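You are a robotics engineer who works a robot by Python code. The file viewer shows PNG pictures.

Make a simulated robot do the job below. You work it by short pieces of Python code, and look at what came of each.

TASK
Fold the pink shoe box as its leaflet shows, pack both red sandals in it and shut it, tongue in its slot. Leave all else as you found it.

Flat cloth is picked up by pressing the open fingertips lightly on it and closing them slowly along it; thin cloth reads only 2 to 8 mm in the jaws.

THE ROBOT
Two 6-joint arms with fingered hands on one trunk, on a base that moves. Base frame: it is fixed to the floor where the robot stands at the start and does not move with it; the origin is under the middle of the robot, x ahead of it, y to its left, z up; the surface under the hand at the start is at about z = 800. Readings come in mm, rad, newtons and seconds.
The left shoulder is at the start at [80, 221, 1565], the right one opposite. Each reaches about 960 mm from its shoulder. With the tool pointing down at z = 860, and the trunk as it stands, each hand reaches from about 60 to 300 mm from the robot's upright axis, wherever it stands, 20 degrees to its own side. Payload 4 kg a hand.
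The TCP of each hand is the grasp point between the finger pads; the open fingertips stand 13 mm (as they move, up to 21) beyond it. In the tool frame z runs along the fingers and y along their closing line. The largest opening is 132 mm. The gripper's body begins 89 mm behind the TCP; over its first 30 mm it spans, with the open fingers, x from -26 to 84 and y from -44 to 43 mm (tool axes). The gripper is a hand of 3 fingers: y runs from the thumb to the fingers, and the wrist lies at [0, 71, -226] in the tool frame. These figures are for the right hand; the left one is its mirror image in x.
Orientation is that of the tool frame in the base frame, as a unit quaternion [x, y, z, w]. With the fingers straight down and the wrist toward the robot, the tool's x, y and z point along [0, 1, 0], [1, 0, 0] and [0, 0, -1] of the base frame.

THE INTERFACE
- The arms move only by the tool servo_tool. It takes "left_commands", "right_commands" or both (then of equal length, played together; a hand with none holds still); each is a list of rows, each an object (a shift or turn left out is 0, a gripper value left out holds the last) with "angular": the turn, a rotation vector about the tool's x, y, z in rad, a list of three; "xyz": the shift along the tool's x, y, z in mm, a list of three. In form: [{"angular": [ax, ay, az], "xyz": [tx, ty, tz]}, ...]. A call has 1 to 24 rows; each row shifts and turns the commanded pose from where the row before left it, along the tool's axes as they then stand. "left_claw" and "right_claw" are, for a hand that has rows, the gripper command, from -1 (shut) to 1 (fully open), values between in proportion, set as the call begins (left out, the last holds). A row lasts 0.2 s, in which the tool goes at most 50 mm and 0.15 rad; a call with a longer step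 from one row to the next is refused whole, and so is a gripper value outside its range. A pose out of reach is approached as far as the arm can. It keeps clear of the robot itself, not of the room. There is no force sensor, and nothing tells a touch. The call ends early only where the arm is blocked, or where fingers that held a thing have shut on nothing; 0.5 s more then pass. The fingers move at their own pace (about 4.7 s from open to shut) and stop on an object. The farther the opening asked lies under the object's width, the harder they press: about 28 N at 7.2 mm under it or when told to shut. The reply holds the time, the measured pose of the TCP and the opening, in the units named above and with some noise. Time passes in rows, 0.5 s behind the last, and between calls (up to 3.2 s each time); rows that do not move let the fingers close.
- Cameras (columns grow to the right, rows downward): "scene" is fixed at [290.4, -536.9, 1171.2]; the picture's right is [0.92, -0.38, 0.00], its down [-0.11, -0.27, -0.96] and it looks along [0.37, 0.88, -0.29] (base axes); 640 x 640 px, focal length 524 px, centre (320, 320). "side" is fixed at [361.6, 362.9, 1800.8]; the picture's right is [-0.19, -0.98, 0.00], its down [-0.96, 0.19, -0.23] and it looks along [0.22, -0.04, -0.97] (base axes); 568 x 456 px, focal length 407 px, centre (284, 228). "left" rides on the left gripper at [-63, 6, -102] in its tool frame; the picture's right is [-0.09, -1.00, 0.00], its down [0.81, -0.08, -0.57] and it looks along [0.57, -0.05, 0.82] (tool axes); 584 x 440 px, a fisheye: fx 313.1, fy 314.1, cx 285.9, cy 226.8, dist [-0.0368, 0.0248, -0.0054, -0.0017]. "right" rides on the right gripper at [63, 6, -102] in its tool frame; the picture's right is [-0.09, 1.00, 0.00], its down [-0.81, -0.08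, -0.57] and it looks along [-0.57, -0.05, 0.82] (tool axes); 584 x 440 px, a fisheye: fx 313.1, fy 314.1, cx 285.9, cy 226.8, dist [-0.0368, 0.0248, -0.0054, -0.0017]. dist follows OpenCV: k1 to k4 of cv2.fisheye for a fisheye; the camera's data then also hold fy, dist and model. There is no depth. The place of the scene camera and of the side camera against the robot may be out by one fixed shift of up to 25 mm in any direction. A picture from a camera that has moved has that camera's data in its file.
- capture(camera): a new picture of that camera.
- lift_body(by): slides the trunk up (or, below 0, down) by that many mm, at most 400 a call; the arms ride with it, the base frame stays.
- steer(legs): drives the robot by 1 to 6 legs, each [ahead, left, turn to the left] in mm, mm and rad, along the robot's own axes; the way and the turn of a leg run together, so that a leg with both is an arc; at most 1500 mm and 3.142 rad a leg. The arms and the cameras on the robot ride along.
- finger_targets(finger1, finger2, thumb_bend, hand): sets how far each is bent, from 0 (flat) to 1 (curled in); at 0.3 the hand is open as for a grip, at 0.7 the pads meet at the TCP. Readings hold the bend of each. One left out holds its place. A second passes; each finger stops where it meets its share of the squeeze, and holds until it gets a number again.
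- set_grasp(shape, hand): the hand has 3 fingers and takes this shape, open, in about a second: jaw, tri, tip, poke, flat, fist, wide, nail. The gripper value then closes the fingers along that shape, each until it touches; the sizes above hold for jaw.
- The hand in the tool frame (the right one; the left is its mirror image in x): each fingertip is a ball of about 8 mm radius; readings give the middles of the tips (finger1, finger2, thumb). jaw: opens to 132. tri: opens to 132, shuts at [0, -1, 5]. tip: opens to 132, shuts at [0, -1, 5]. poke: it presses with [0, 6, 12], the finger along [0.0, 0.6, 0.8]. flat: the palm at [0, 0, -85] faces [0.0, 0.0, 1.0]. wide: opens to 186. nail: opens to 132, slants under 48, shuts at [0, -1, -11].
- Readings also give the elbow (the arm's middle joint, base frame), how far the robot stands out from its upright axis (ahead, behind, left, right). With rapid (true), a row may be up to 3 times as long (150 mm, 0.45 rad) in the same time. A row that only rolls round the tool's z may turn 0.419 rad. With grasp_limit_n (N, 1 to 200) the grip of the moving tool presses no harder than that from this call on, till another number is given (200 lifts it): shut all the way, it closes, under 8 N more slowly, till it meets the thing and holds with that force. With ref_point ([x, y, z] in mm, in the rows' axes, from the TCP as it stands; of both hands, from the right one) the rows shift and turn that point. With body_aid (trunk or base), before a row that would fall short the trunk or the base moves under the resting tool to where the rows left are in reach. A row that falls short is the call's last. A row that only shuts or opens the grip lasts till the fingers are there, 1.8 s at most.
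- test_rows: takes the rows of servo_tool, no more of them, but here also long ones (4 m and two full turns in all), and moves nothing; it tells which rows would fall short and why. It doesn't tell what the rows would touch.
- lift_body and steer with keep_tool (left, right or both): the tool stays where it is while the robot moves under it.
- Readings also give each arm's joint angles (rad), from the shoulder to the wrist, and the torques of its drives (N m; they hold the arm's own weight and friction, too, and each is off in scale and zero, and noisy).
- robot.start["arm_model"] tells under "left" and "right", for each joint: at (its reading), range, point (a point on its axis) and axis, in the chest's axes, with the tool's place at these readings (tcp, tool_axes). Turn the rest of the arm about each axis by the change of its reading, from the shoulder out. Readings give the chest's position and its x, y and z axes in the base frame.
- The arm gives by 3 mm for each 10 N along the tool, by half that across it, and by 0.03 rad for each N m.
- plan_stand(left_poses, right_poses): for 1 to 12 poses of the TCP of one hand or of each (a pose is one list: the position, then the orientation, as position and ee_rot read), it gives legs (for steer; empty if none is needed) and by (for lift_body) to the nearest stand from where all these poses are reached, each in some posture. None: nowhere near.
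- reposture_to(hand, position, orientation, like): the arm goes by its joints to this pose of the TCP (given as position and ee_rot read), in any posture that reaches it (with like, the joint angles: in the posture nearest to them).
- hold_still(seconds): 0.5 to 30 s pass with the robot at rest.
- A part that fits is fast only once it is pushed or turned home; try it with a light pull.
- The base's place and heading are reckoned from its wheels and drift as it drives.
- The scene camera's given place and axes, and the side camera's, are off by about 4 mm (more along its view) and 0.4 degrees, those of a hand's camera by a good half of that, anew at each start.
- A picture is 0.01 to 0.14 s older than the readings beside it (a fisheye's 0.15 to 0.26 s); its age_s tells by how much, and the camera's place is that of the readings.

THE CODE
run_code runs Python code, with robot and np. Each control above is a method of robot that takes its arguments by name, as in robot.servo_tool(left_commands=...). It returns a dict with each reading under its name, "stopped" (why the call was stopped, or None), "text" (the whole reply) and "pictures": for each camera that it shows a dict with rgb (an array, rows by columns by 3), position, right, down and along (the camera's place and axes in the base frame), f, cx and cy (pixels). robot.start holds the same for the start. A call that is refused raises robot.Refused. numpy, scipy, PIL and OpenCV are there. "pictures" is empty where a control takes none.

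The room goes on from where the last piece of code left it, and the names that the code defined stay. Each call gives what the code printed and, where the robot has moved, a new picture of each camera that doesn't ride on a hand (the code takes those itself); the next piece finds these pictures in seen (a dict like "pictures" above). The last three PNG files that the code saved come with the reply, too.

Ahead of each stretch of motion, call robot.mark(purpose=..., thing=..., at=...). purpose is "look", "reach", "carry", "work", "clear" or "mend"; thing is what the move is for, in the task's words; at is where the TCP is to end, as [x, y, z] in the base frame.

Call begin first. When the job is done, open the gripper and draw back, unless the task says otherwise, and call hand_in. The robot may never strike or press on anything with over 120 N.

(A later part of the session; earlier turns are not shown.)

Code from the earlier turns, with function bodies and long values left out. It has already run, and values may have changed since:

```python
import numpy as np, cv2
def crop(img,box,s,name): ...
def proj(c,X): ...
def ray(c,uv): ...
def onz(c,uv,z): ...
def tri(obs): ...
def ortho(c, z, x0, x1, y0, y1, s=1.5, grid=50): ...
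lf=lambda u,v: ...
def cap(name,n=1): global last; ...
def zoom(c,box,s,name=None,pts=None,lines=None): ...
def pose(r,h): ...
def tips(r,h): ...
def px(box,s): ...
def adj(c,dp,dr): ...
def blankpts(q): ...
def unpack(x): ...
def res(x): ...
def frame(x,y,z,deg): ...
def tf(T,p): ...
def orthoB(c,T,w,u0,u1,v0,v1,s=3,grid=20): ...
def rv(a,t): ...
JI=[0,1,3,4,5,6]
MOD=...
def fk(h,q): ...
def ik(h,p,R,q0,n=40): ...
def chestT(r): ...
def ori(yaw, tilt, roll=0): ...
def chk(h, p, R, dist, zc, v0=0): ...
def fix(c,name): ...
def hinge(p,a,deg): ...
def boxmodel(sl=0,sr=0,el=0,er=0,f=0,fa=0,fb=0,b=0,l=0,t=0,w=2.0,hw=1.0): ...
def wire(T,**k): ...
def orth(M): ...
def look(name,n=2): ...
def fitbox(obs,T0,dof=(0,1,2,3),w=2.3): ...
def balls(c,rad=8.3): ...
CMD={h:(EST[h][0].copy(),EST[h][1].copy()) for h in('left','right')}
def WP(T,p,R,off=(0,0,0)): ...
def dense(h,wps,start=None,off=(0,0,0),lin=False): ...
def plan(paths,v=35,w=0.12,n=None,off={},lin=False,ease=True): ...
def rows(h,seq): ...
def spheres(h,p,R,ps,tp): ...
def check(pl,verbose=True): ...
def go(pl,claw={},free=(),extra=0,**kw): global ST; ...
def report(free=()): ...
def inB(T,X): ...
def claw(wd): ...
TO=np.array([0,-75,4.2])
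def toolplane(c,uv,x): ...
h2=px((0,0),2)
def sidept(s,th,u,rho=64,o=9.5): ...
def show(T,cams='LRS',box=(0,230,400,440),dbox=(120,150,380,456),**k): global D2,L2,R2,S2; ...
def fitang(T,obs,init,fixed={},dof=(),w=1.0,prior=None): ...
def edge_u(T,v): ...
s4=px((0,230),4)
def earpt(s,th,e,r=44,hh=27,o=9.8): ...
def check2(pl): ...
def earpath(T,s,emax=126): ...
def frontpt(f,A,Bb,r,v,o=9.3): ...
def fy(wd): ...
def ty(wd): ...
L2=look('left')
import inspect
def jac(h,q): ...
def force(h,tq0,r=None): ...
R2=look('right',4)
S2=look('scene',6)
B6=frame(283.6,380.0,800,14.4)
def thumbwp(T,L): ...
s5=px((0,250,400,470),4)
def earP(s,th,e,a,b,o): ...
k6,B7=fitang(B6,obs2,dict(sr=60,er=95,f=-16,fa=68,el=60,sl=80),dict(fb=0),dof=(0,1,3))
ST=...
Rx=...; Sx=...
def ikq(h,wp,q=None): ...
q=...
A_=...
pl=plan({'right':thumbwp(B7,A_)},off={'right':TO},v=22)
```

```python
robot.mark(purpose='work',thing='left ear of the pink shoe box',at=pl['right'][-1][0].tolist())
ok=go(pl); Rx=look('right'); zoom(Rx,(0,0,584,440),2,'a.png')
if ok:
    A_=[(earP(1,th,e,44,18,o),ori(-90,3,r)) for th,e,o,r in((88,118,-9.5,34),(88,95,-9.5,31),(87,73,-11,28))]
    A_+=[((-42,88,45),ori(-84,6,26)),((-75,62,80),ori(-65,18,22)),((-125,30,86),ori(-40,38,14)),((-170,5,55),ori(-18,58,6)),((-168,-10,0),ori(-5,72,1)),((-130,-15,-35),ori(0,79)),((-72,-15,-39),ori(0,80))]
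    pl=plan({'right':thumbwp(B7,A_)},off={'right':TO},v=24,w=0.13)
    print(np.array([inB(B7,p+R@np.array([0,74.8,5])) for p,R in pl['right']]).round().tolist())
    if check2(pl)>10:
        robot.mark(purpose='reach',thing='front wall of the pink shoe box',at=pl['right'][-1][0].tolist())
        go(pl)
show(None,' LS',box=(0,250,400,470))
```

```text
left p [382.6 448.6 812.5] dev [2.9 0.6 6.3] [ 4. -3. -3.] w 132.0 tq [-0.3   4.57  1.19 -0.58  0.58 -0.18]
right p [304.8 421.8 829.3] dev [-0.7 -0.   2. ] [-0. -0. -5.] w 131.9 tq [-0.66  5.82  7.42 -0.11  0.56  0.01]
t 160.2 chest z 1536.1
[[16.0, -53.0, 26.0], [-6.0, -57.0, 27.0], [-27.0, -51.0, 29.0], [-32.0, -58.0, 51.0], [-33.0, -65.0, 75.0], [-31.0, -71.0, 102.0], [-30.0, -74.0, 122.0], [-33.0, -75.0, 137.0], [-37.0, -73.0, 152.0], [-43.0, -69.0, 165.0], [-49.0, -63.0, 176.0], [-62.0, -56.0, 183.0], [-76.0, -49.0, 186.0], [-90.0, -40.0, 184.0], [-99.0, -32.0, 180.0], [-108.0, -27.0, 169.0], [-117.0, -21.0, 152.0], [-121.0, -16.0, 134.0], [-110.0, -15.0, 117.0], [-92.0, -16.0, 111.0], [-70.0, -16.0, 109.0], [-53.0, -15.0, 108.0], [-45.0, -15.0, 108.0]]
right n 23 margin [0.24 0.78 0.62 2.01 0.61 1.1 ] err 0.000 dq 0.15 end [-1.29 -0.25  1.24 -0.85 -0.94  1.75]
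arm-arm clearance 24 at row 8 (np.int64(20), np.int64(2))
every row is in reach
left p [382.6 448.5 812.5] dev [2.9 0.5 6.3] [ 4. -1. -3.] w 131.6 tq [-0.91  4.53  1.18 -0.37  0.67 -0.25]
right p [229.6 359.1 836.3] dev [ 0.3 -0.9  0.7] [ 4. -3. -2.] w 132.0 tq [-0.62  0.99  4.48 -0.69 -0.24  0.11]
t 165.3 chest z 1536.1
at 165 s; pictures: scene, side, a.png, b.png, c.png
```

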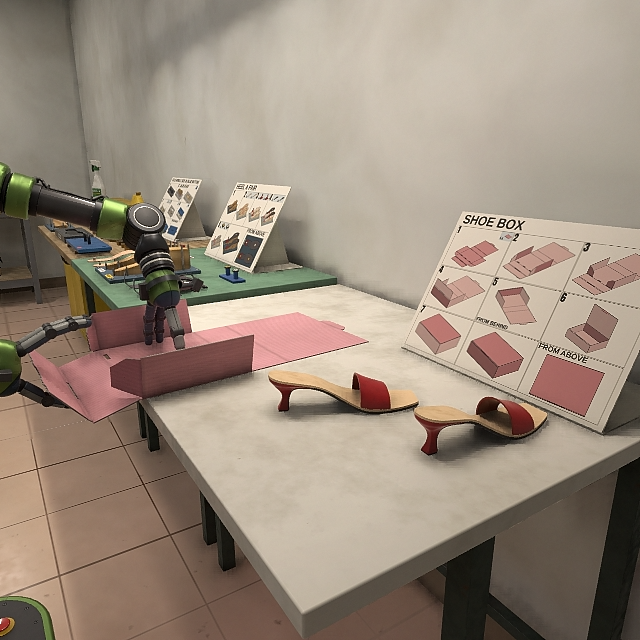

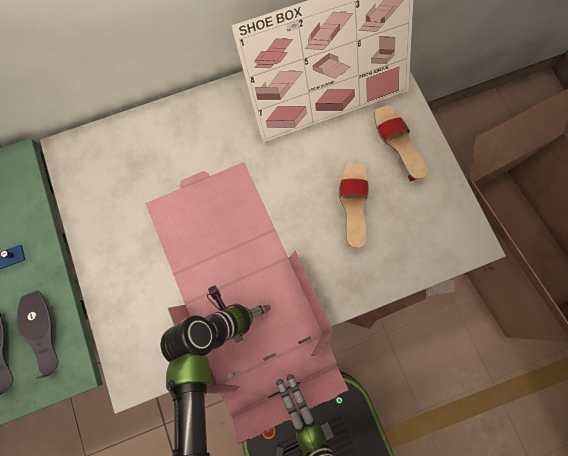

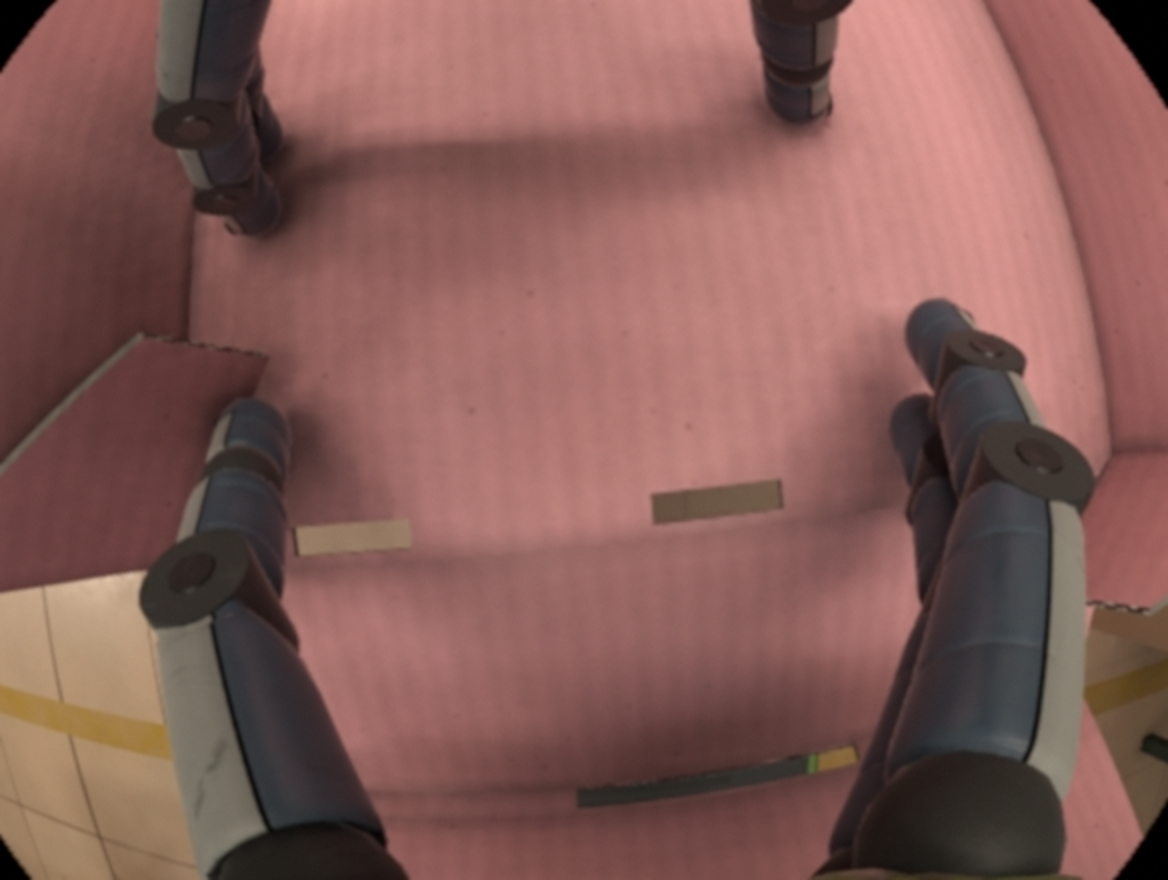

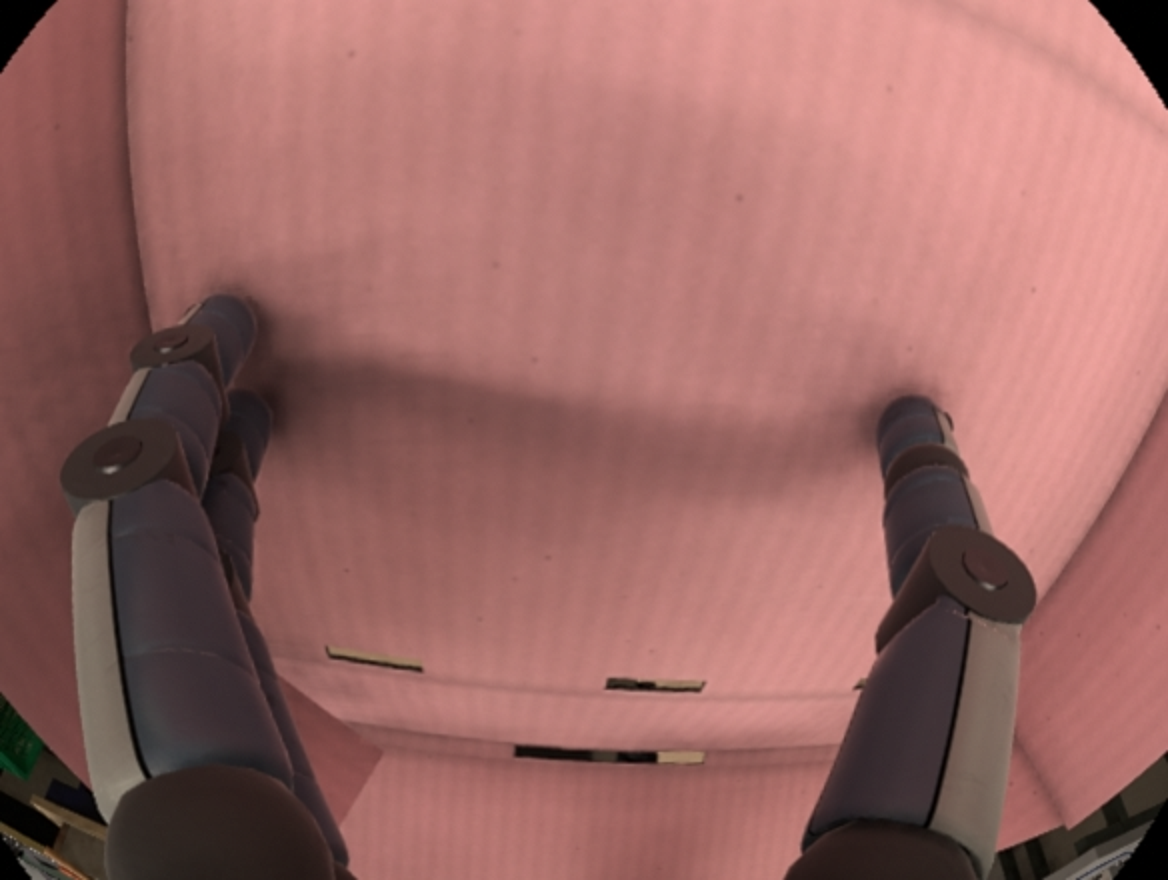

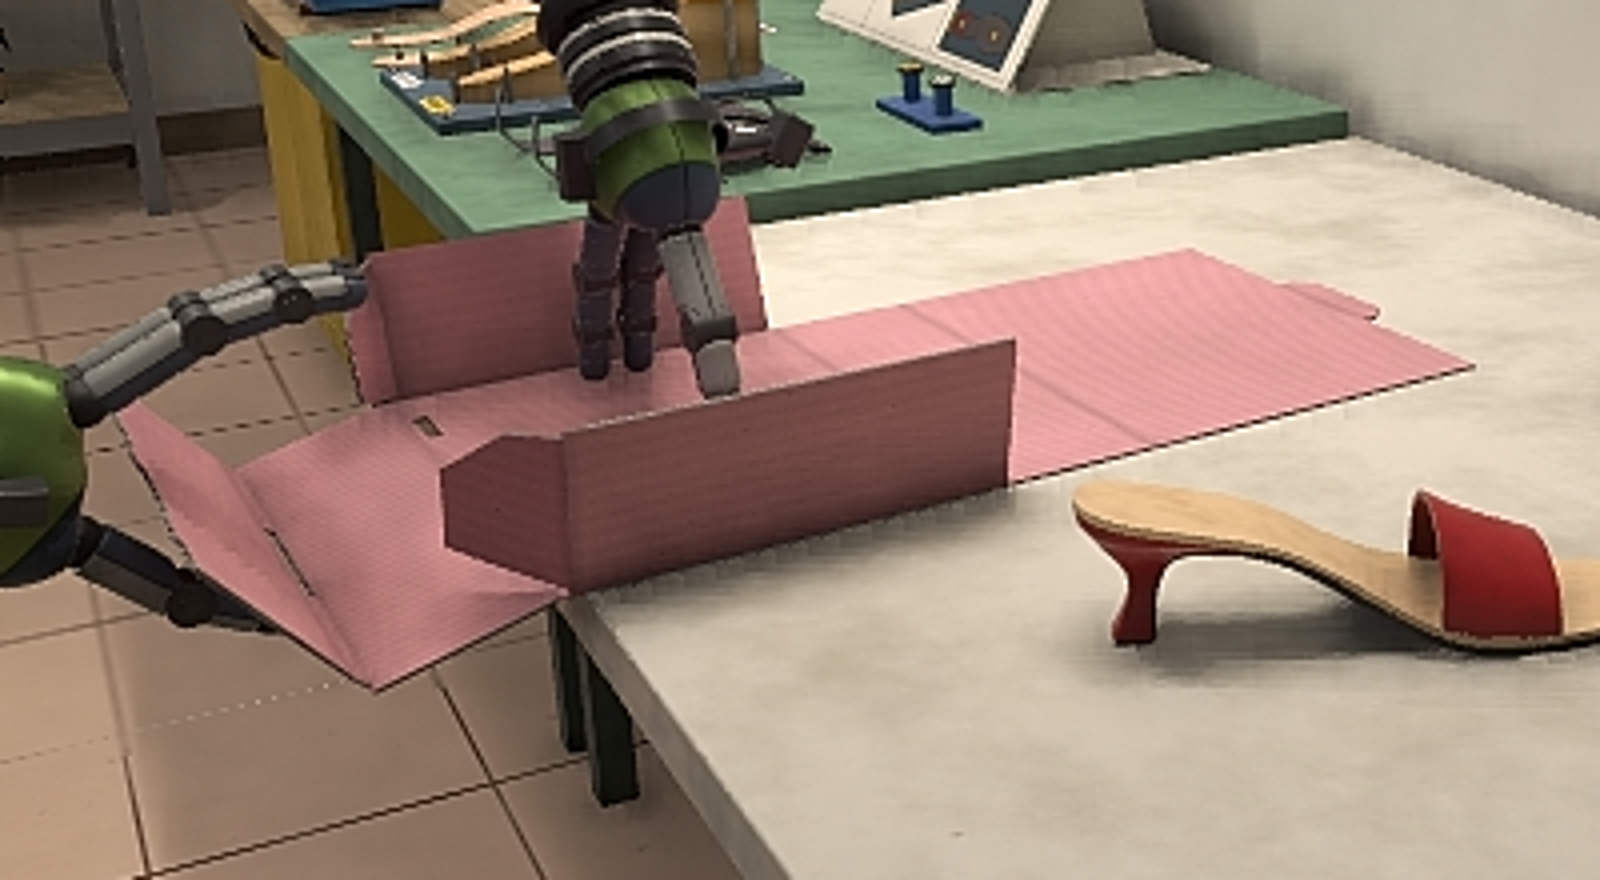

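```python
D2=look('side',6); R2=look('right')
k6,_=fitang(B7,[(S2,'sideR',2,s5(1015,339)),(S2,'sideR',3,s5(564,433)),(S2,'earR',4,s5(446,547)),(S2,'earR',3,s5(439,468)),(S2,'sideL',2,s5(742,196)),(S2,'sideL',3,s5(368,254)),(S2,'earL',4,s5(360,406)),(L2,'earL',4,h2(382,752))],dict(sr=85,er=60,sl=70,el=70))
fitang(B7,[(Rx,'earL',4,h2(268,356)),(Rx,'earL',3,h2(140,337))],dict(sl=80,el=140))
fitang(B7,[(Rx,'earR',3,h2(1152,612))],dict(er=60),dict(sr=80))
W=wire(B7,w=1,f=-15,fa=65,**k6)
zoom(D2,(145,230,365,445),5,'a.png',None,W); zoom(R2,(0,0,584,440),2,'b.png',None,W)
```

```text
{'sr': 78.7, 'er': 55.1, 'sl': 72.1, 'el': 63.4} [287.51 388.72 800.    12.89] res [ 0.5 -0.2  0.4  0.2  0.2  0.7  0.5  0.4  0.1  0.3 -0.3  0.4 -0.1  0.5  1.8  1.2]
{'sl': 73.4, 'el': 145.7} [287.51 388.72 800.    12.89] res [-2.   1.2  0.4  0.1]
{'er': 54.9, 'sr': 80.0} [287.51 388.72 800.    12.89] res [-6.2  0.3]
at 165 s; pictures: a.png, b.png
```

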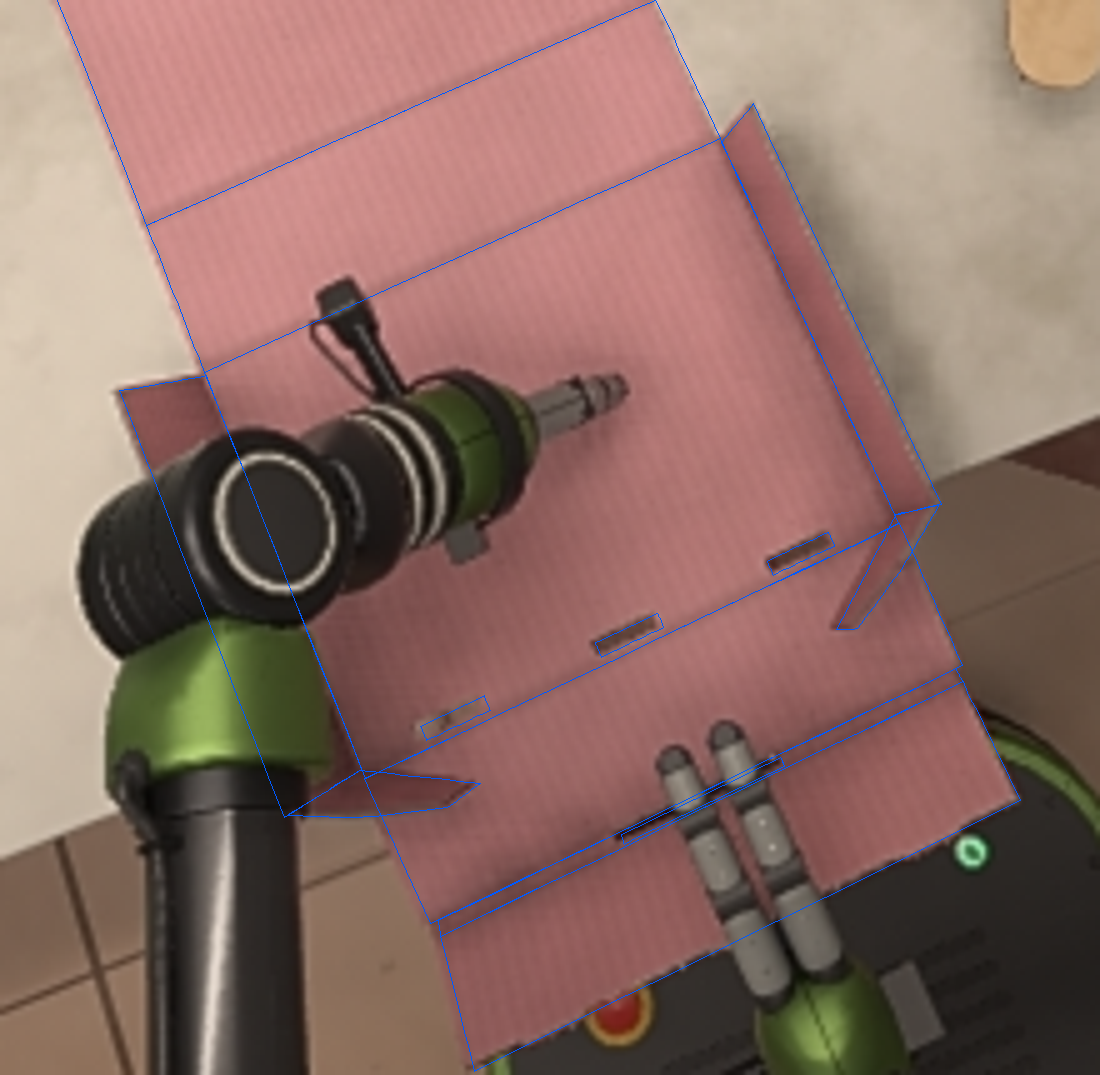

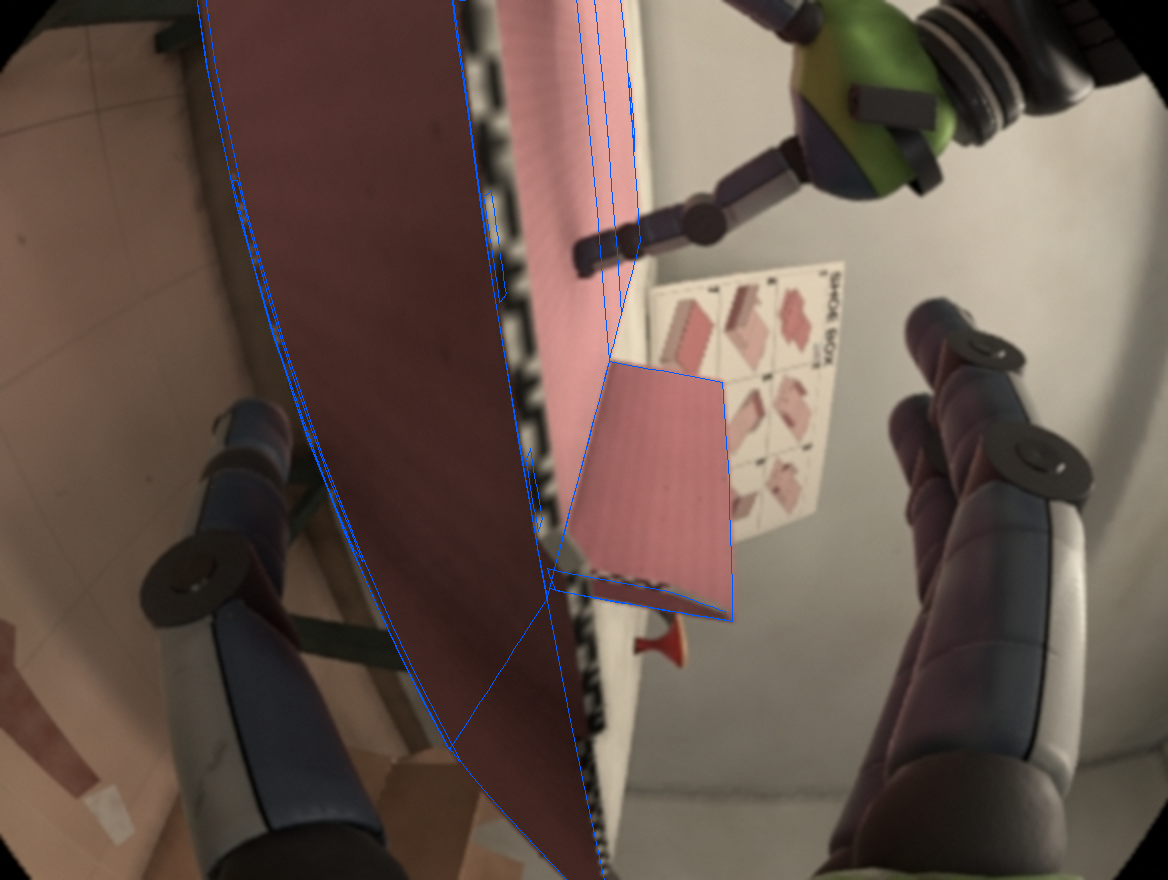

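```python
def wallpt(f,r,v,o=9.3):
    a=np.radians(f); return np.array([-3.5-r*np.cos(a)-o*np.sin(a),v,1+r*np.sin(a)-o*np.cos(a)])
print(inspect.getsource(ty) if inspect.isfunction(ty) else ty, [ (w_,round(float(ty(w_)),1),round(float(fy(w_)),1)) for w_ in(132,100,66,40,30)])
A_=[(wallpt(f,r,-15),ori(0,t)) for f,r,t in((-15,68,80),(10,63,78),(35,56,74),(60,49,68),(78,44,63),(89,41,60))]
pl=plan({'right':thumbwp(B7,A_)},off={'right':TO},v=12)
if check2(pl)>10:
    robot.mark(purpose='work',thing='front wall of the pink shoe box',at=pl['right'][-1][0].tolist())
    go(pl)
show(None,'LRS',box=(0,230,400,440))
```

```text
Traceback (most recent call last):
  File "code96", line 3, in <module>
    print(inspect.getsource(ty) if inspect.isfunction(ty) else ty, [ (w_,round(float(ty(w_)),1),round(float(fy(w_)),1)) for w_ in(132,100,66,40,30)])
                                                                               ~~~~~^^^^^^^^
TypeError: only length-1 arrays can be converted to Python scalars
at 165 s; pictures: none, as the robot has not moved
```

```python
print([(w_,ty(w_),fy(w_)) for w_ in(132,100,66,40,30)])
A_=[(wallpt(f,r,-15),ori(0,t)) for f,r,t in((-15,68,80),(10,63,78),(35,56,74),(60,49,68),(78,44,63),(89,41,60))]
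pl=plan({'right':thumbwp(B7,A_)},off={'right':TO},v=12)
if check2(pl)>10:
    robot.mark(purpose='work',thing='front wall of the pink shoe box',at=pl['right'][-1][0].tolist())
    go(pl)
show(None,'LRS',box=(0,230,400,440))
```

```text
[(132, array([  0., -75.,   4.]), array([ 0. , 74.8,  5.5])), (100, array([  0., -59.,   4.]), array([ 0.  , 58.51,  5.5 ])), (66, array([  0., -42.,   4.]), array([ 0. , 41.2,  5.5])), (40, array([  0., -29.,   4.]), array([ 0.  , 28.12,  5.5 ])), (30, array([  0., -24.,   4.]), array([ 0.  , 23.09,  5.5 ]))]
right n 13 margin [0.59 0.82 0.88 2.02 0.8  1.28] err 0.000 dq 0.10 end [-0.82 -0.23  1.68 -0.26 -1.21  0.84]
arm-arm clearance 23 at row 12 (np.int64(0), np.int64(6))
every row is in reach
left p [382.7 448.5 812.4] dev [3.  0.5 6.2] [ 5. -5. -3.] w 131.5 tq [-1.14  4.17  0.81 -0.56  0.43 -0.09]
right p [308.3 376.3 909.1] dev [-2.4 -2.3  0.2] [-3.  8. -0.] w 131.7 tq [ 1.7   5.8   7.09 -0.88  0.69 -0.03]
t 168.3 chest z 1536.1
at 168 s; pictures: scene, side, a.png, b.png, c.png
```

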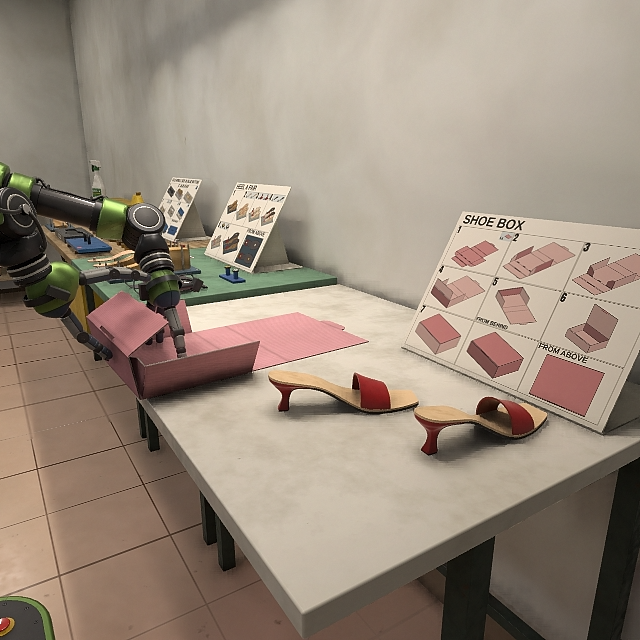

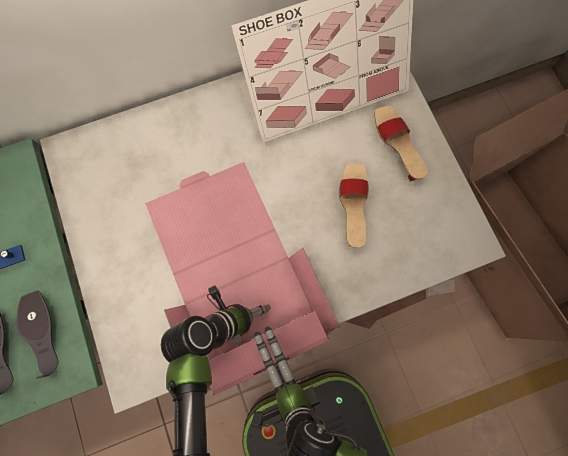

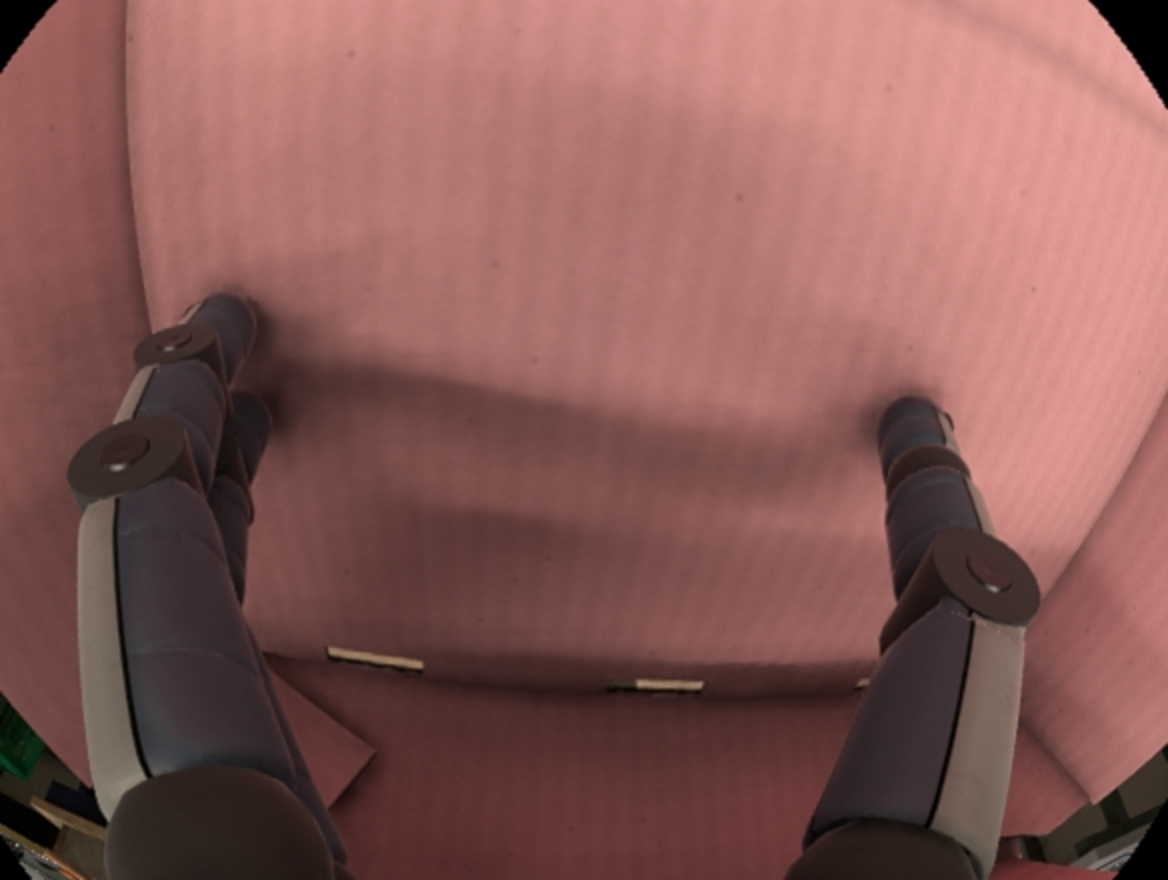

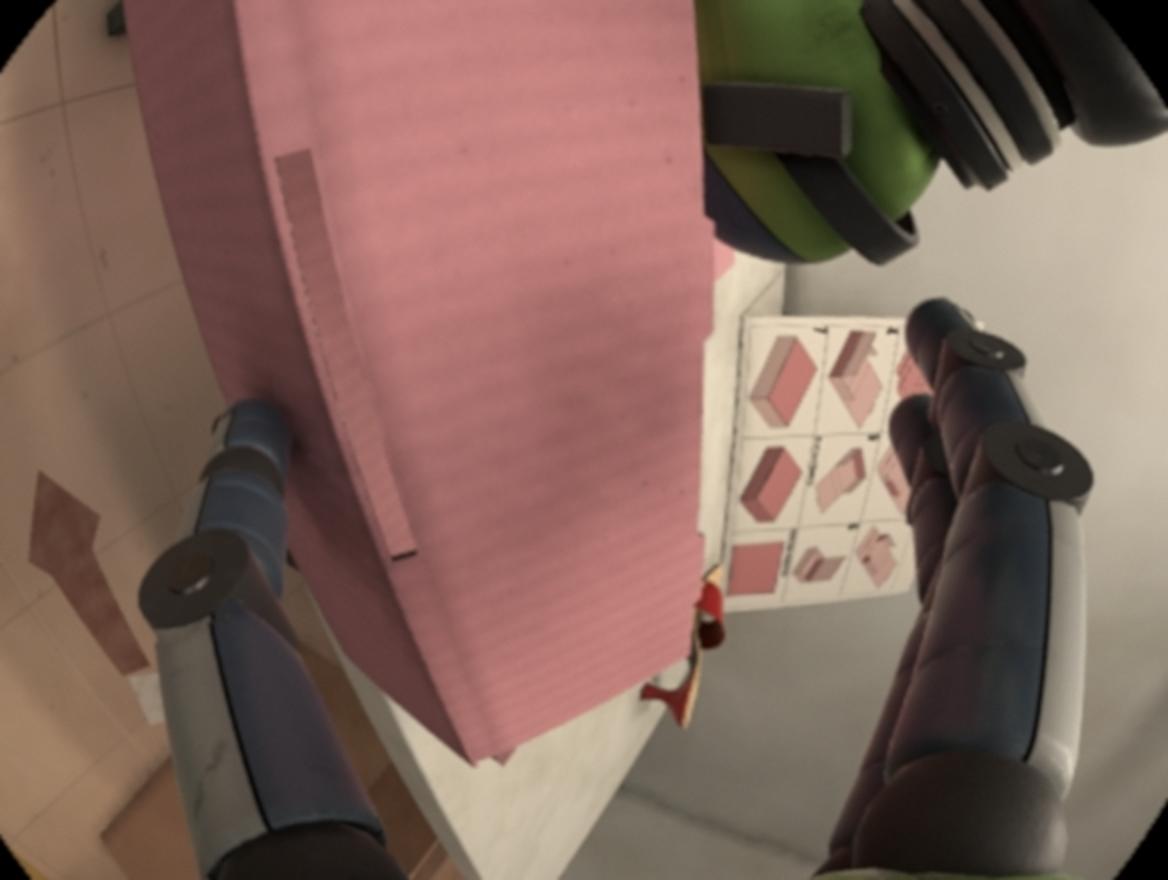

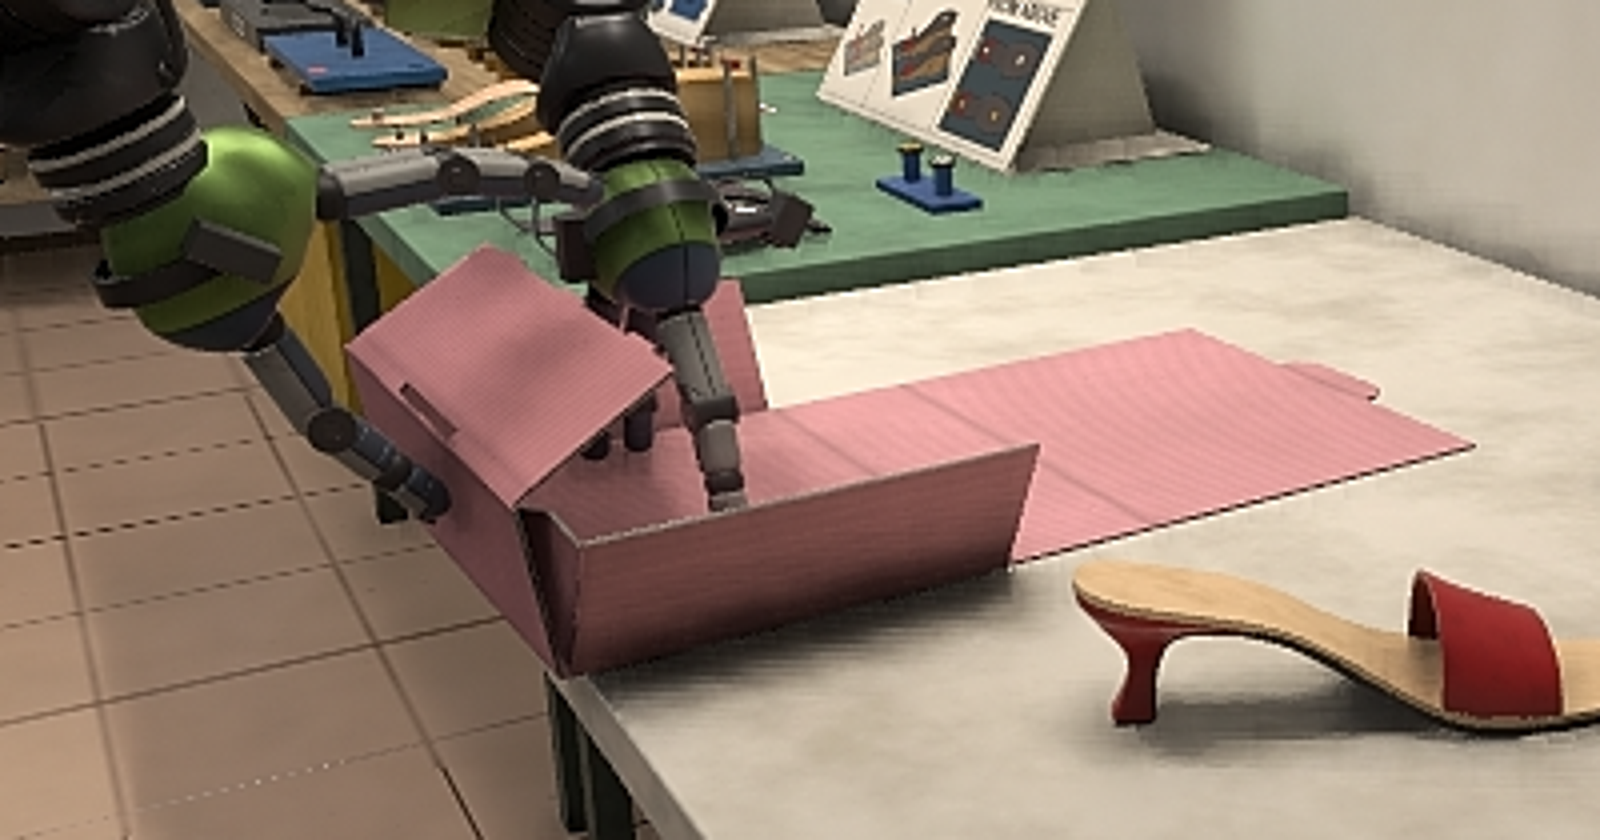

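```python
k6,_=fitang(B7,[(S2,'sideR',2,s4(1037,445)),(S2,'sideR',3,s4(580,545)),(S2,'sideL',2,s4(738,281)),(S2,'front',3,s4(514,508)),(S2,'front',2,s4(346,347)),(S2,'inner',3,s4(673,371)),(S2,'inner',2,s4(484,245))],dict(sr=65,sl=65,f=80,fa=67))
print(inB(B7,tips(ST,'right')),ST['right_fingertips'])
PL=np.array([-6,0,4.5]); c0=inB(B6,CMD['left'][0]+CMD['left'][1]@PL)
sL=plan({'left':[WP(B6,c0+[1,0,0],ori(90,0,11),PL)]},off={'left':PL},n=3)['left']
pl={'left':sL+[sL[-1]]*3,'right':[CMD['right']]*6}
if check2(pl)>10:
    robot.mark(purpose='work',thing='inner flap of the pink shoe box',at=pl['right'][-1][0].tolist())
    go(pl,claw={'right':claw(100)})
    print(inB(B7,tips(ST,'right')),ST['right_fingertips'],ST['right_bend']); print(inB(B7,tips(ST,'left')))
show(None,'LRS',box=(0,230,400,440))
```

```text
{'sr': 63.7, 'sl': 65.3, 'f': 81.4, 'fa': 67.4} [287.51 388.72 800.    12.89] res [ 0.4 -0.4  0.7 -0.2 -0.2 -0.3 -0.4  0.9 -0.7  0.   0.6 -0.5  0.5 -0.4]
[[ 59.57  -4.59 169.96]
 [ 59.14 -28.89 170.47]
 [-16.63 -17.11  42.97]] [[12.1, 73.8, 5.4], [-12.2, 74.0, 4.8], [-0.3, -74.3, 4.1]]
left n 6 margin [1.65 1.46 0.64 2.08 0.8  1.42] err 0.000 dq 0.13 end [-0.2   0.44  0.67  0.79 -1.2   1.58]
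right n 6 margin [1.04 0.92 0.89 2.6  0.8  2.16] err 0.000 dq 0.03 end [-0.82 -0.23  1.68 -0.26 -1.21  0.84]
arm-arm clearance 28 at row 0 (np.int64(0), np.int64(6))
every row is in reach
left p [386.5 449.4 815. ] dev [4.9 0.9 7.7] [17. -8. -1.] w 131.6 tq [ 0.4   6.43  0.09 -1.01  0.97 -0.49]
right p [308.8 376.7 909.7] dev [-1.9 -1.9  0.8] [-2.  8.  2.] w 124.8 tq [ 1.05  6.7   7.55 -1.21  0.93  0.09]
t 170.1 chest z 1534.9
[[ 57.14  -3.57 162.69]
 [ 55.69 -28.97 162.54]
 [-16.02 -16.46  43.9 ]] [[12.8, 65.5, 6.8], [-12.6, 64.6, 5.6], [0.1, -74.0, 4.0]] [0.35, 0.36, 0.31]
[[119.43 112.33   8.35]
 [ 95.85 110.66  13.14]
 [111.22 -38.47   9.86]]
at 172 s; pictures: scene, side, a.png, b.png, c.png
```

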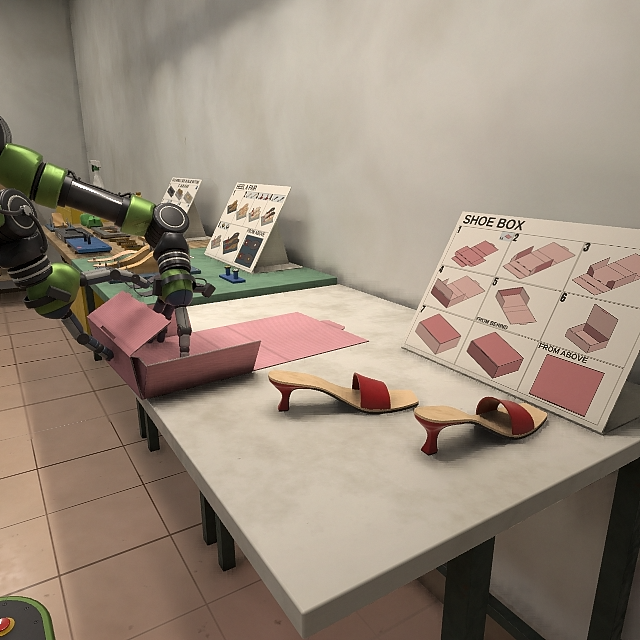

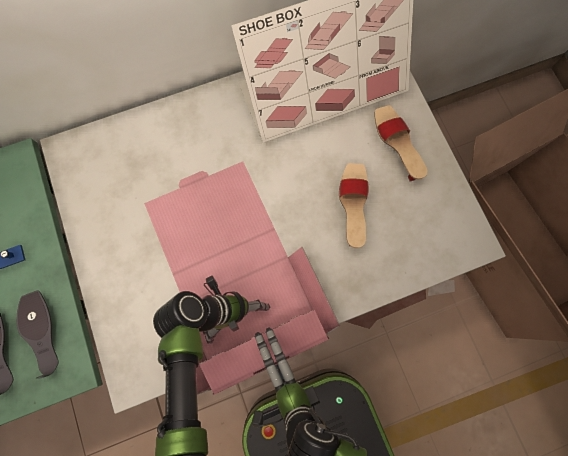

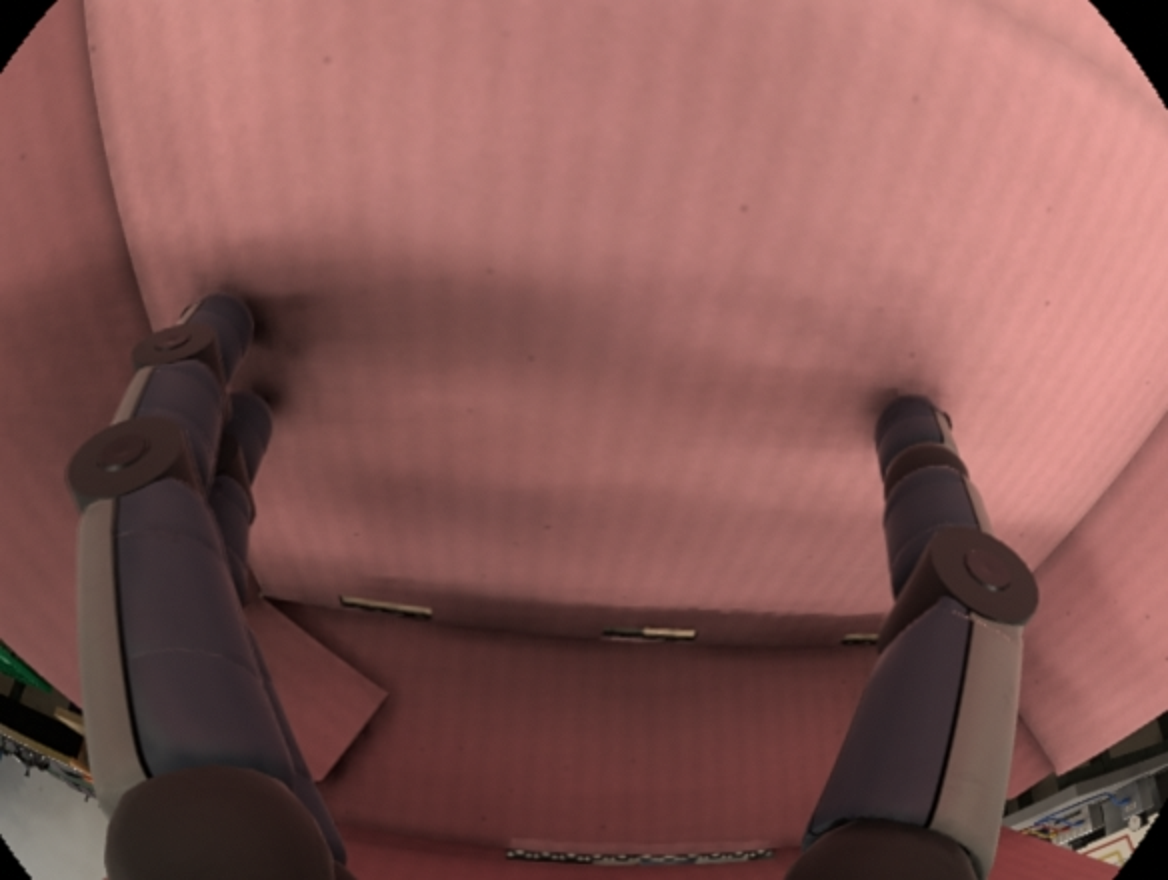

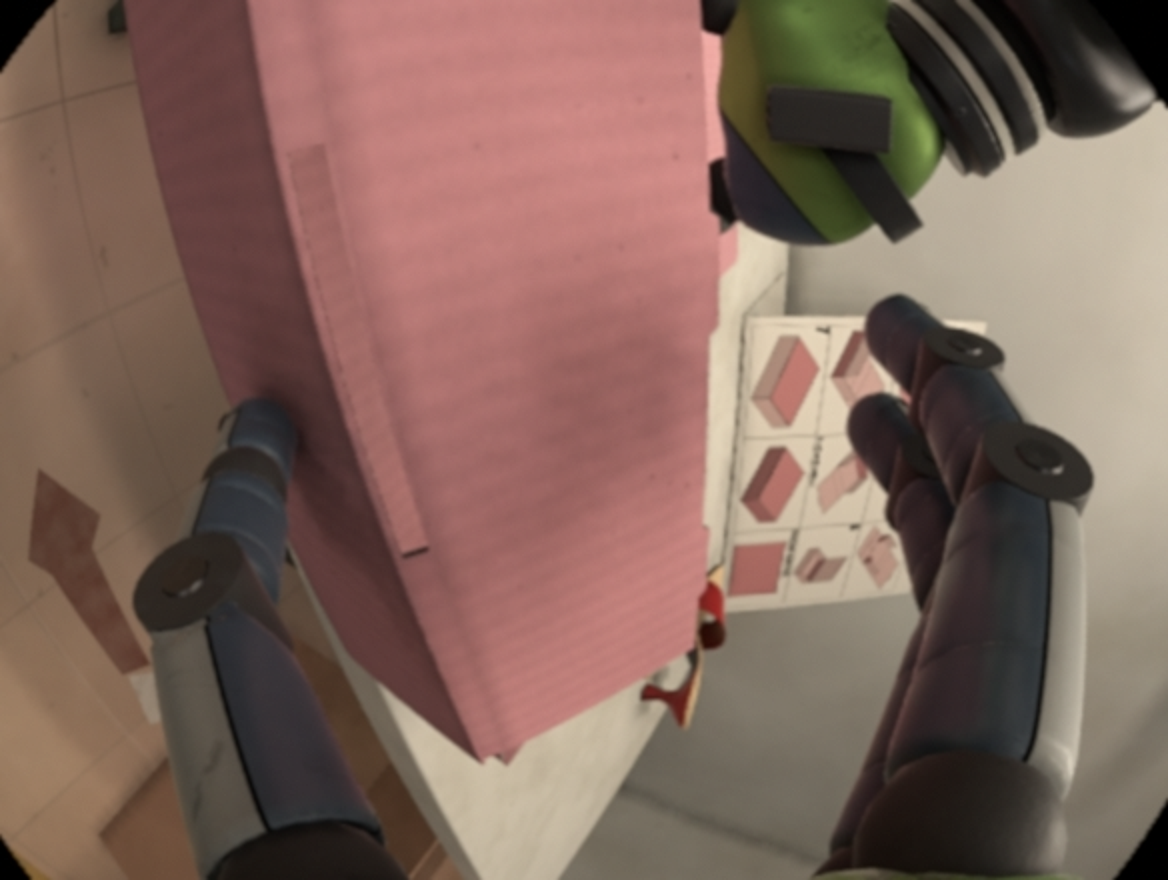

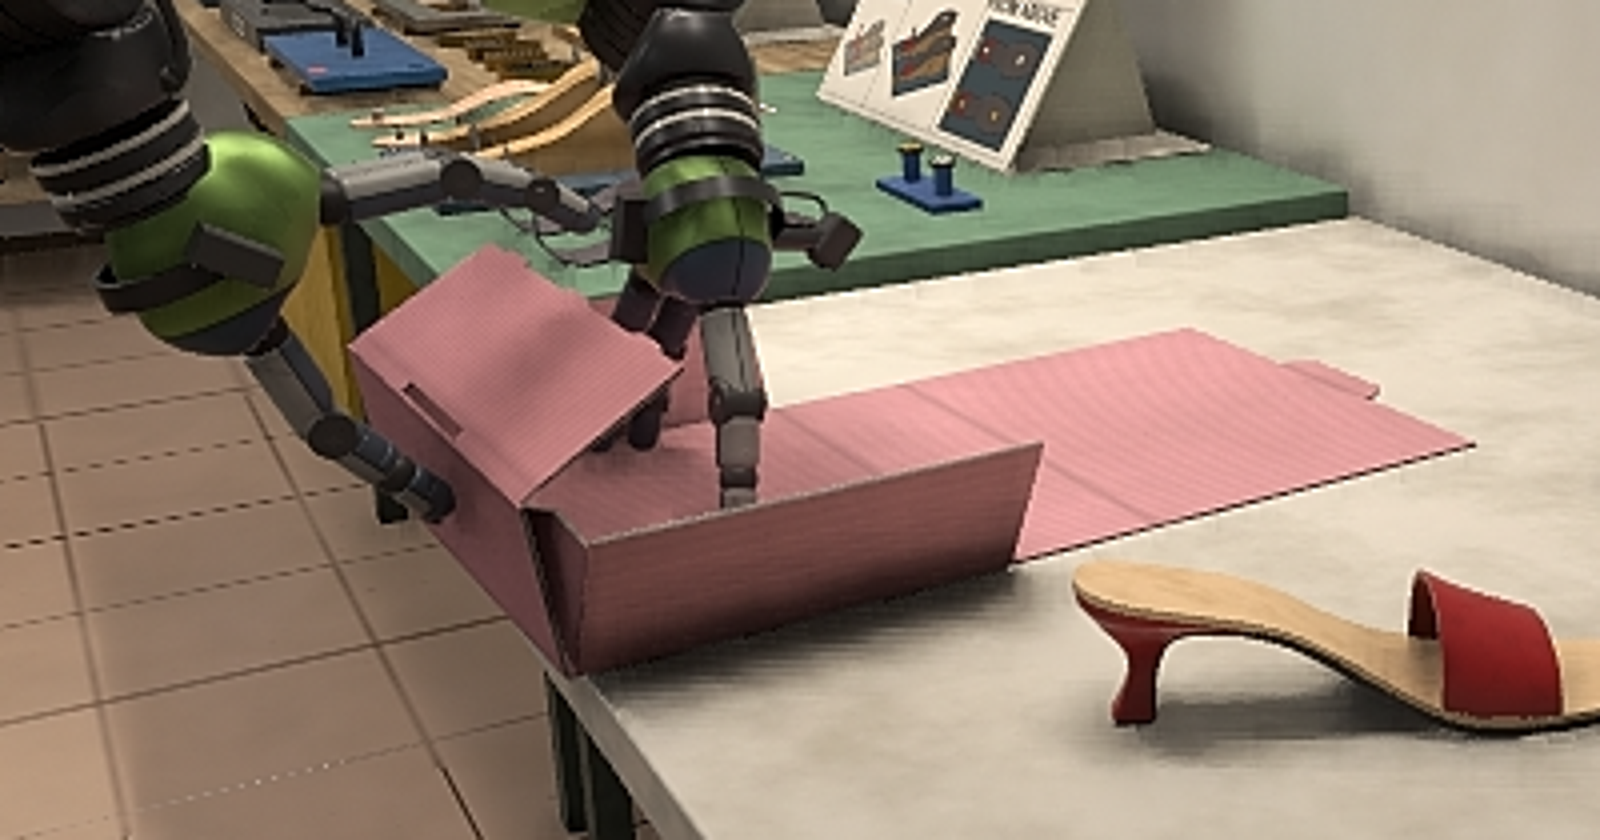

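```python
print(force('right',[-0.62,2.5,5.6,-0.4,-0.2,0.1]))
robot.mark(purpose='work',thing='inner flap of the pink shoe box',at=CMD['right'][0].tolist())
ST=robot.finger_targets(finger1=0.62,finger2=0.62,thumb_bend=0.45,hand='right'); report()
print(inB(B7,tips(ST,'right')),ST['right_fingertips'],ST['right_bend'])
show(None,'RS',box=(0,230,400,440))
```

```text
[8.   0.64 0.58]
left p [387.8 450.  814.3] dev [6.2 1.5 7. ] [18. -8.  3.] w 131.0 tq [-0.98  5.29  0.49 -0.16  0.37 -0.33]
right p [308.3 377.  909.4] dev [-2.4 -1.6  0.5] [-5.  5.  0.] w 51.3 tq [ 0.88  6.97  8.94 -1.19  1.19 -0.04]
t 174.0 chest z 1534.9
[[ 33.76  -3.71 125.77]
 [ 33.49 -28.01 125.2 ]
 [ -0.7  -16.5   68.58]] [[12.3, 22.3, 5.6], [-12.0, 21.6, 5.7], [-0.3, -44.5, 4.8]] [0.62, 0.62, 0.45]
at 174 s; pictures: scene, side, a.png, b.png
```

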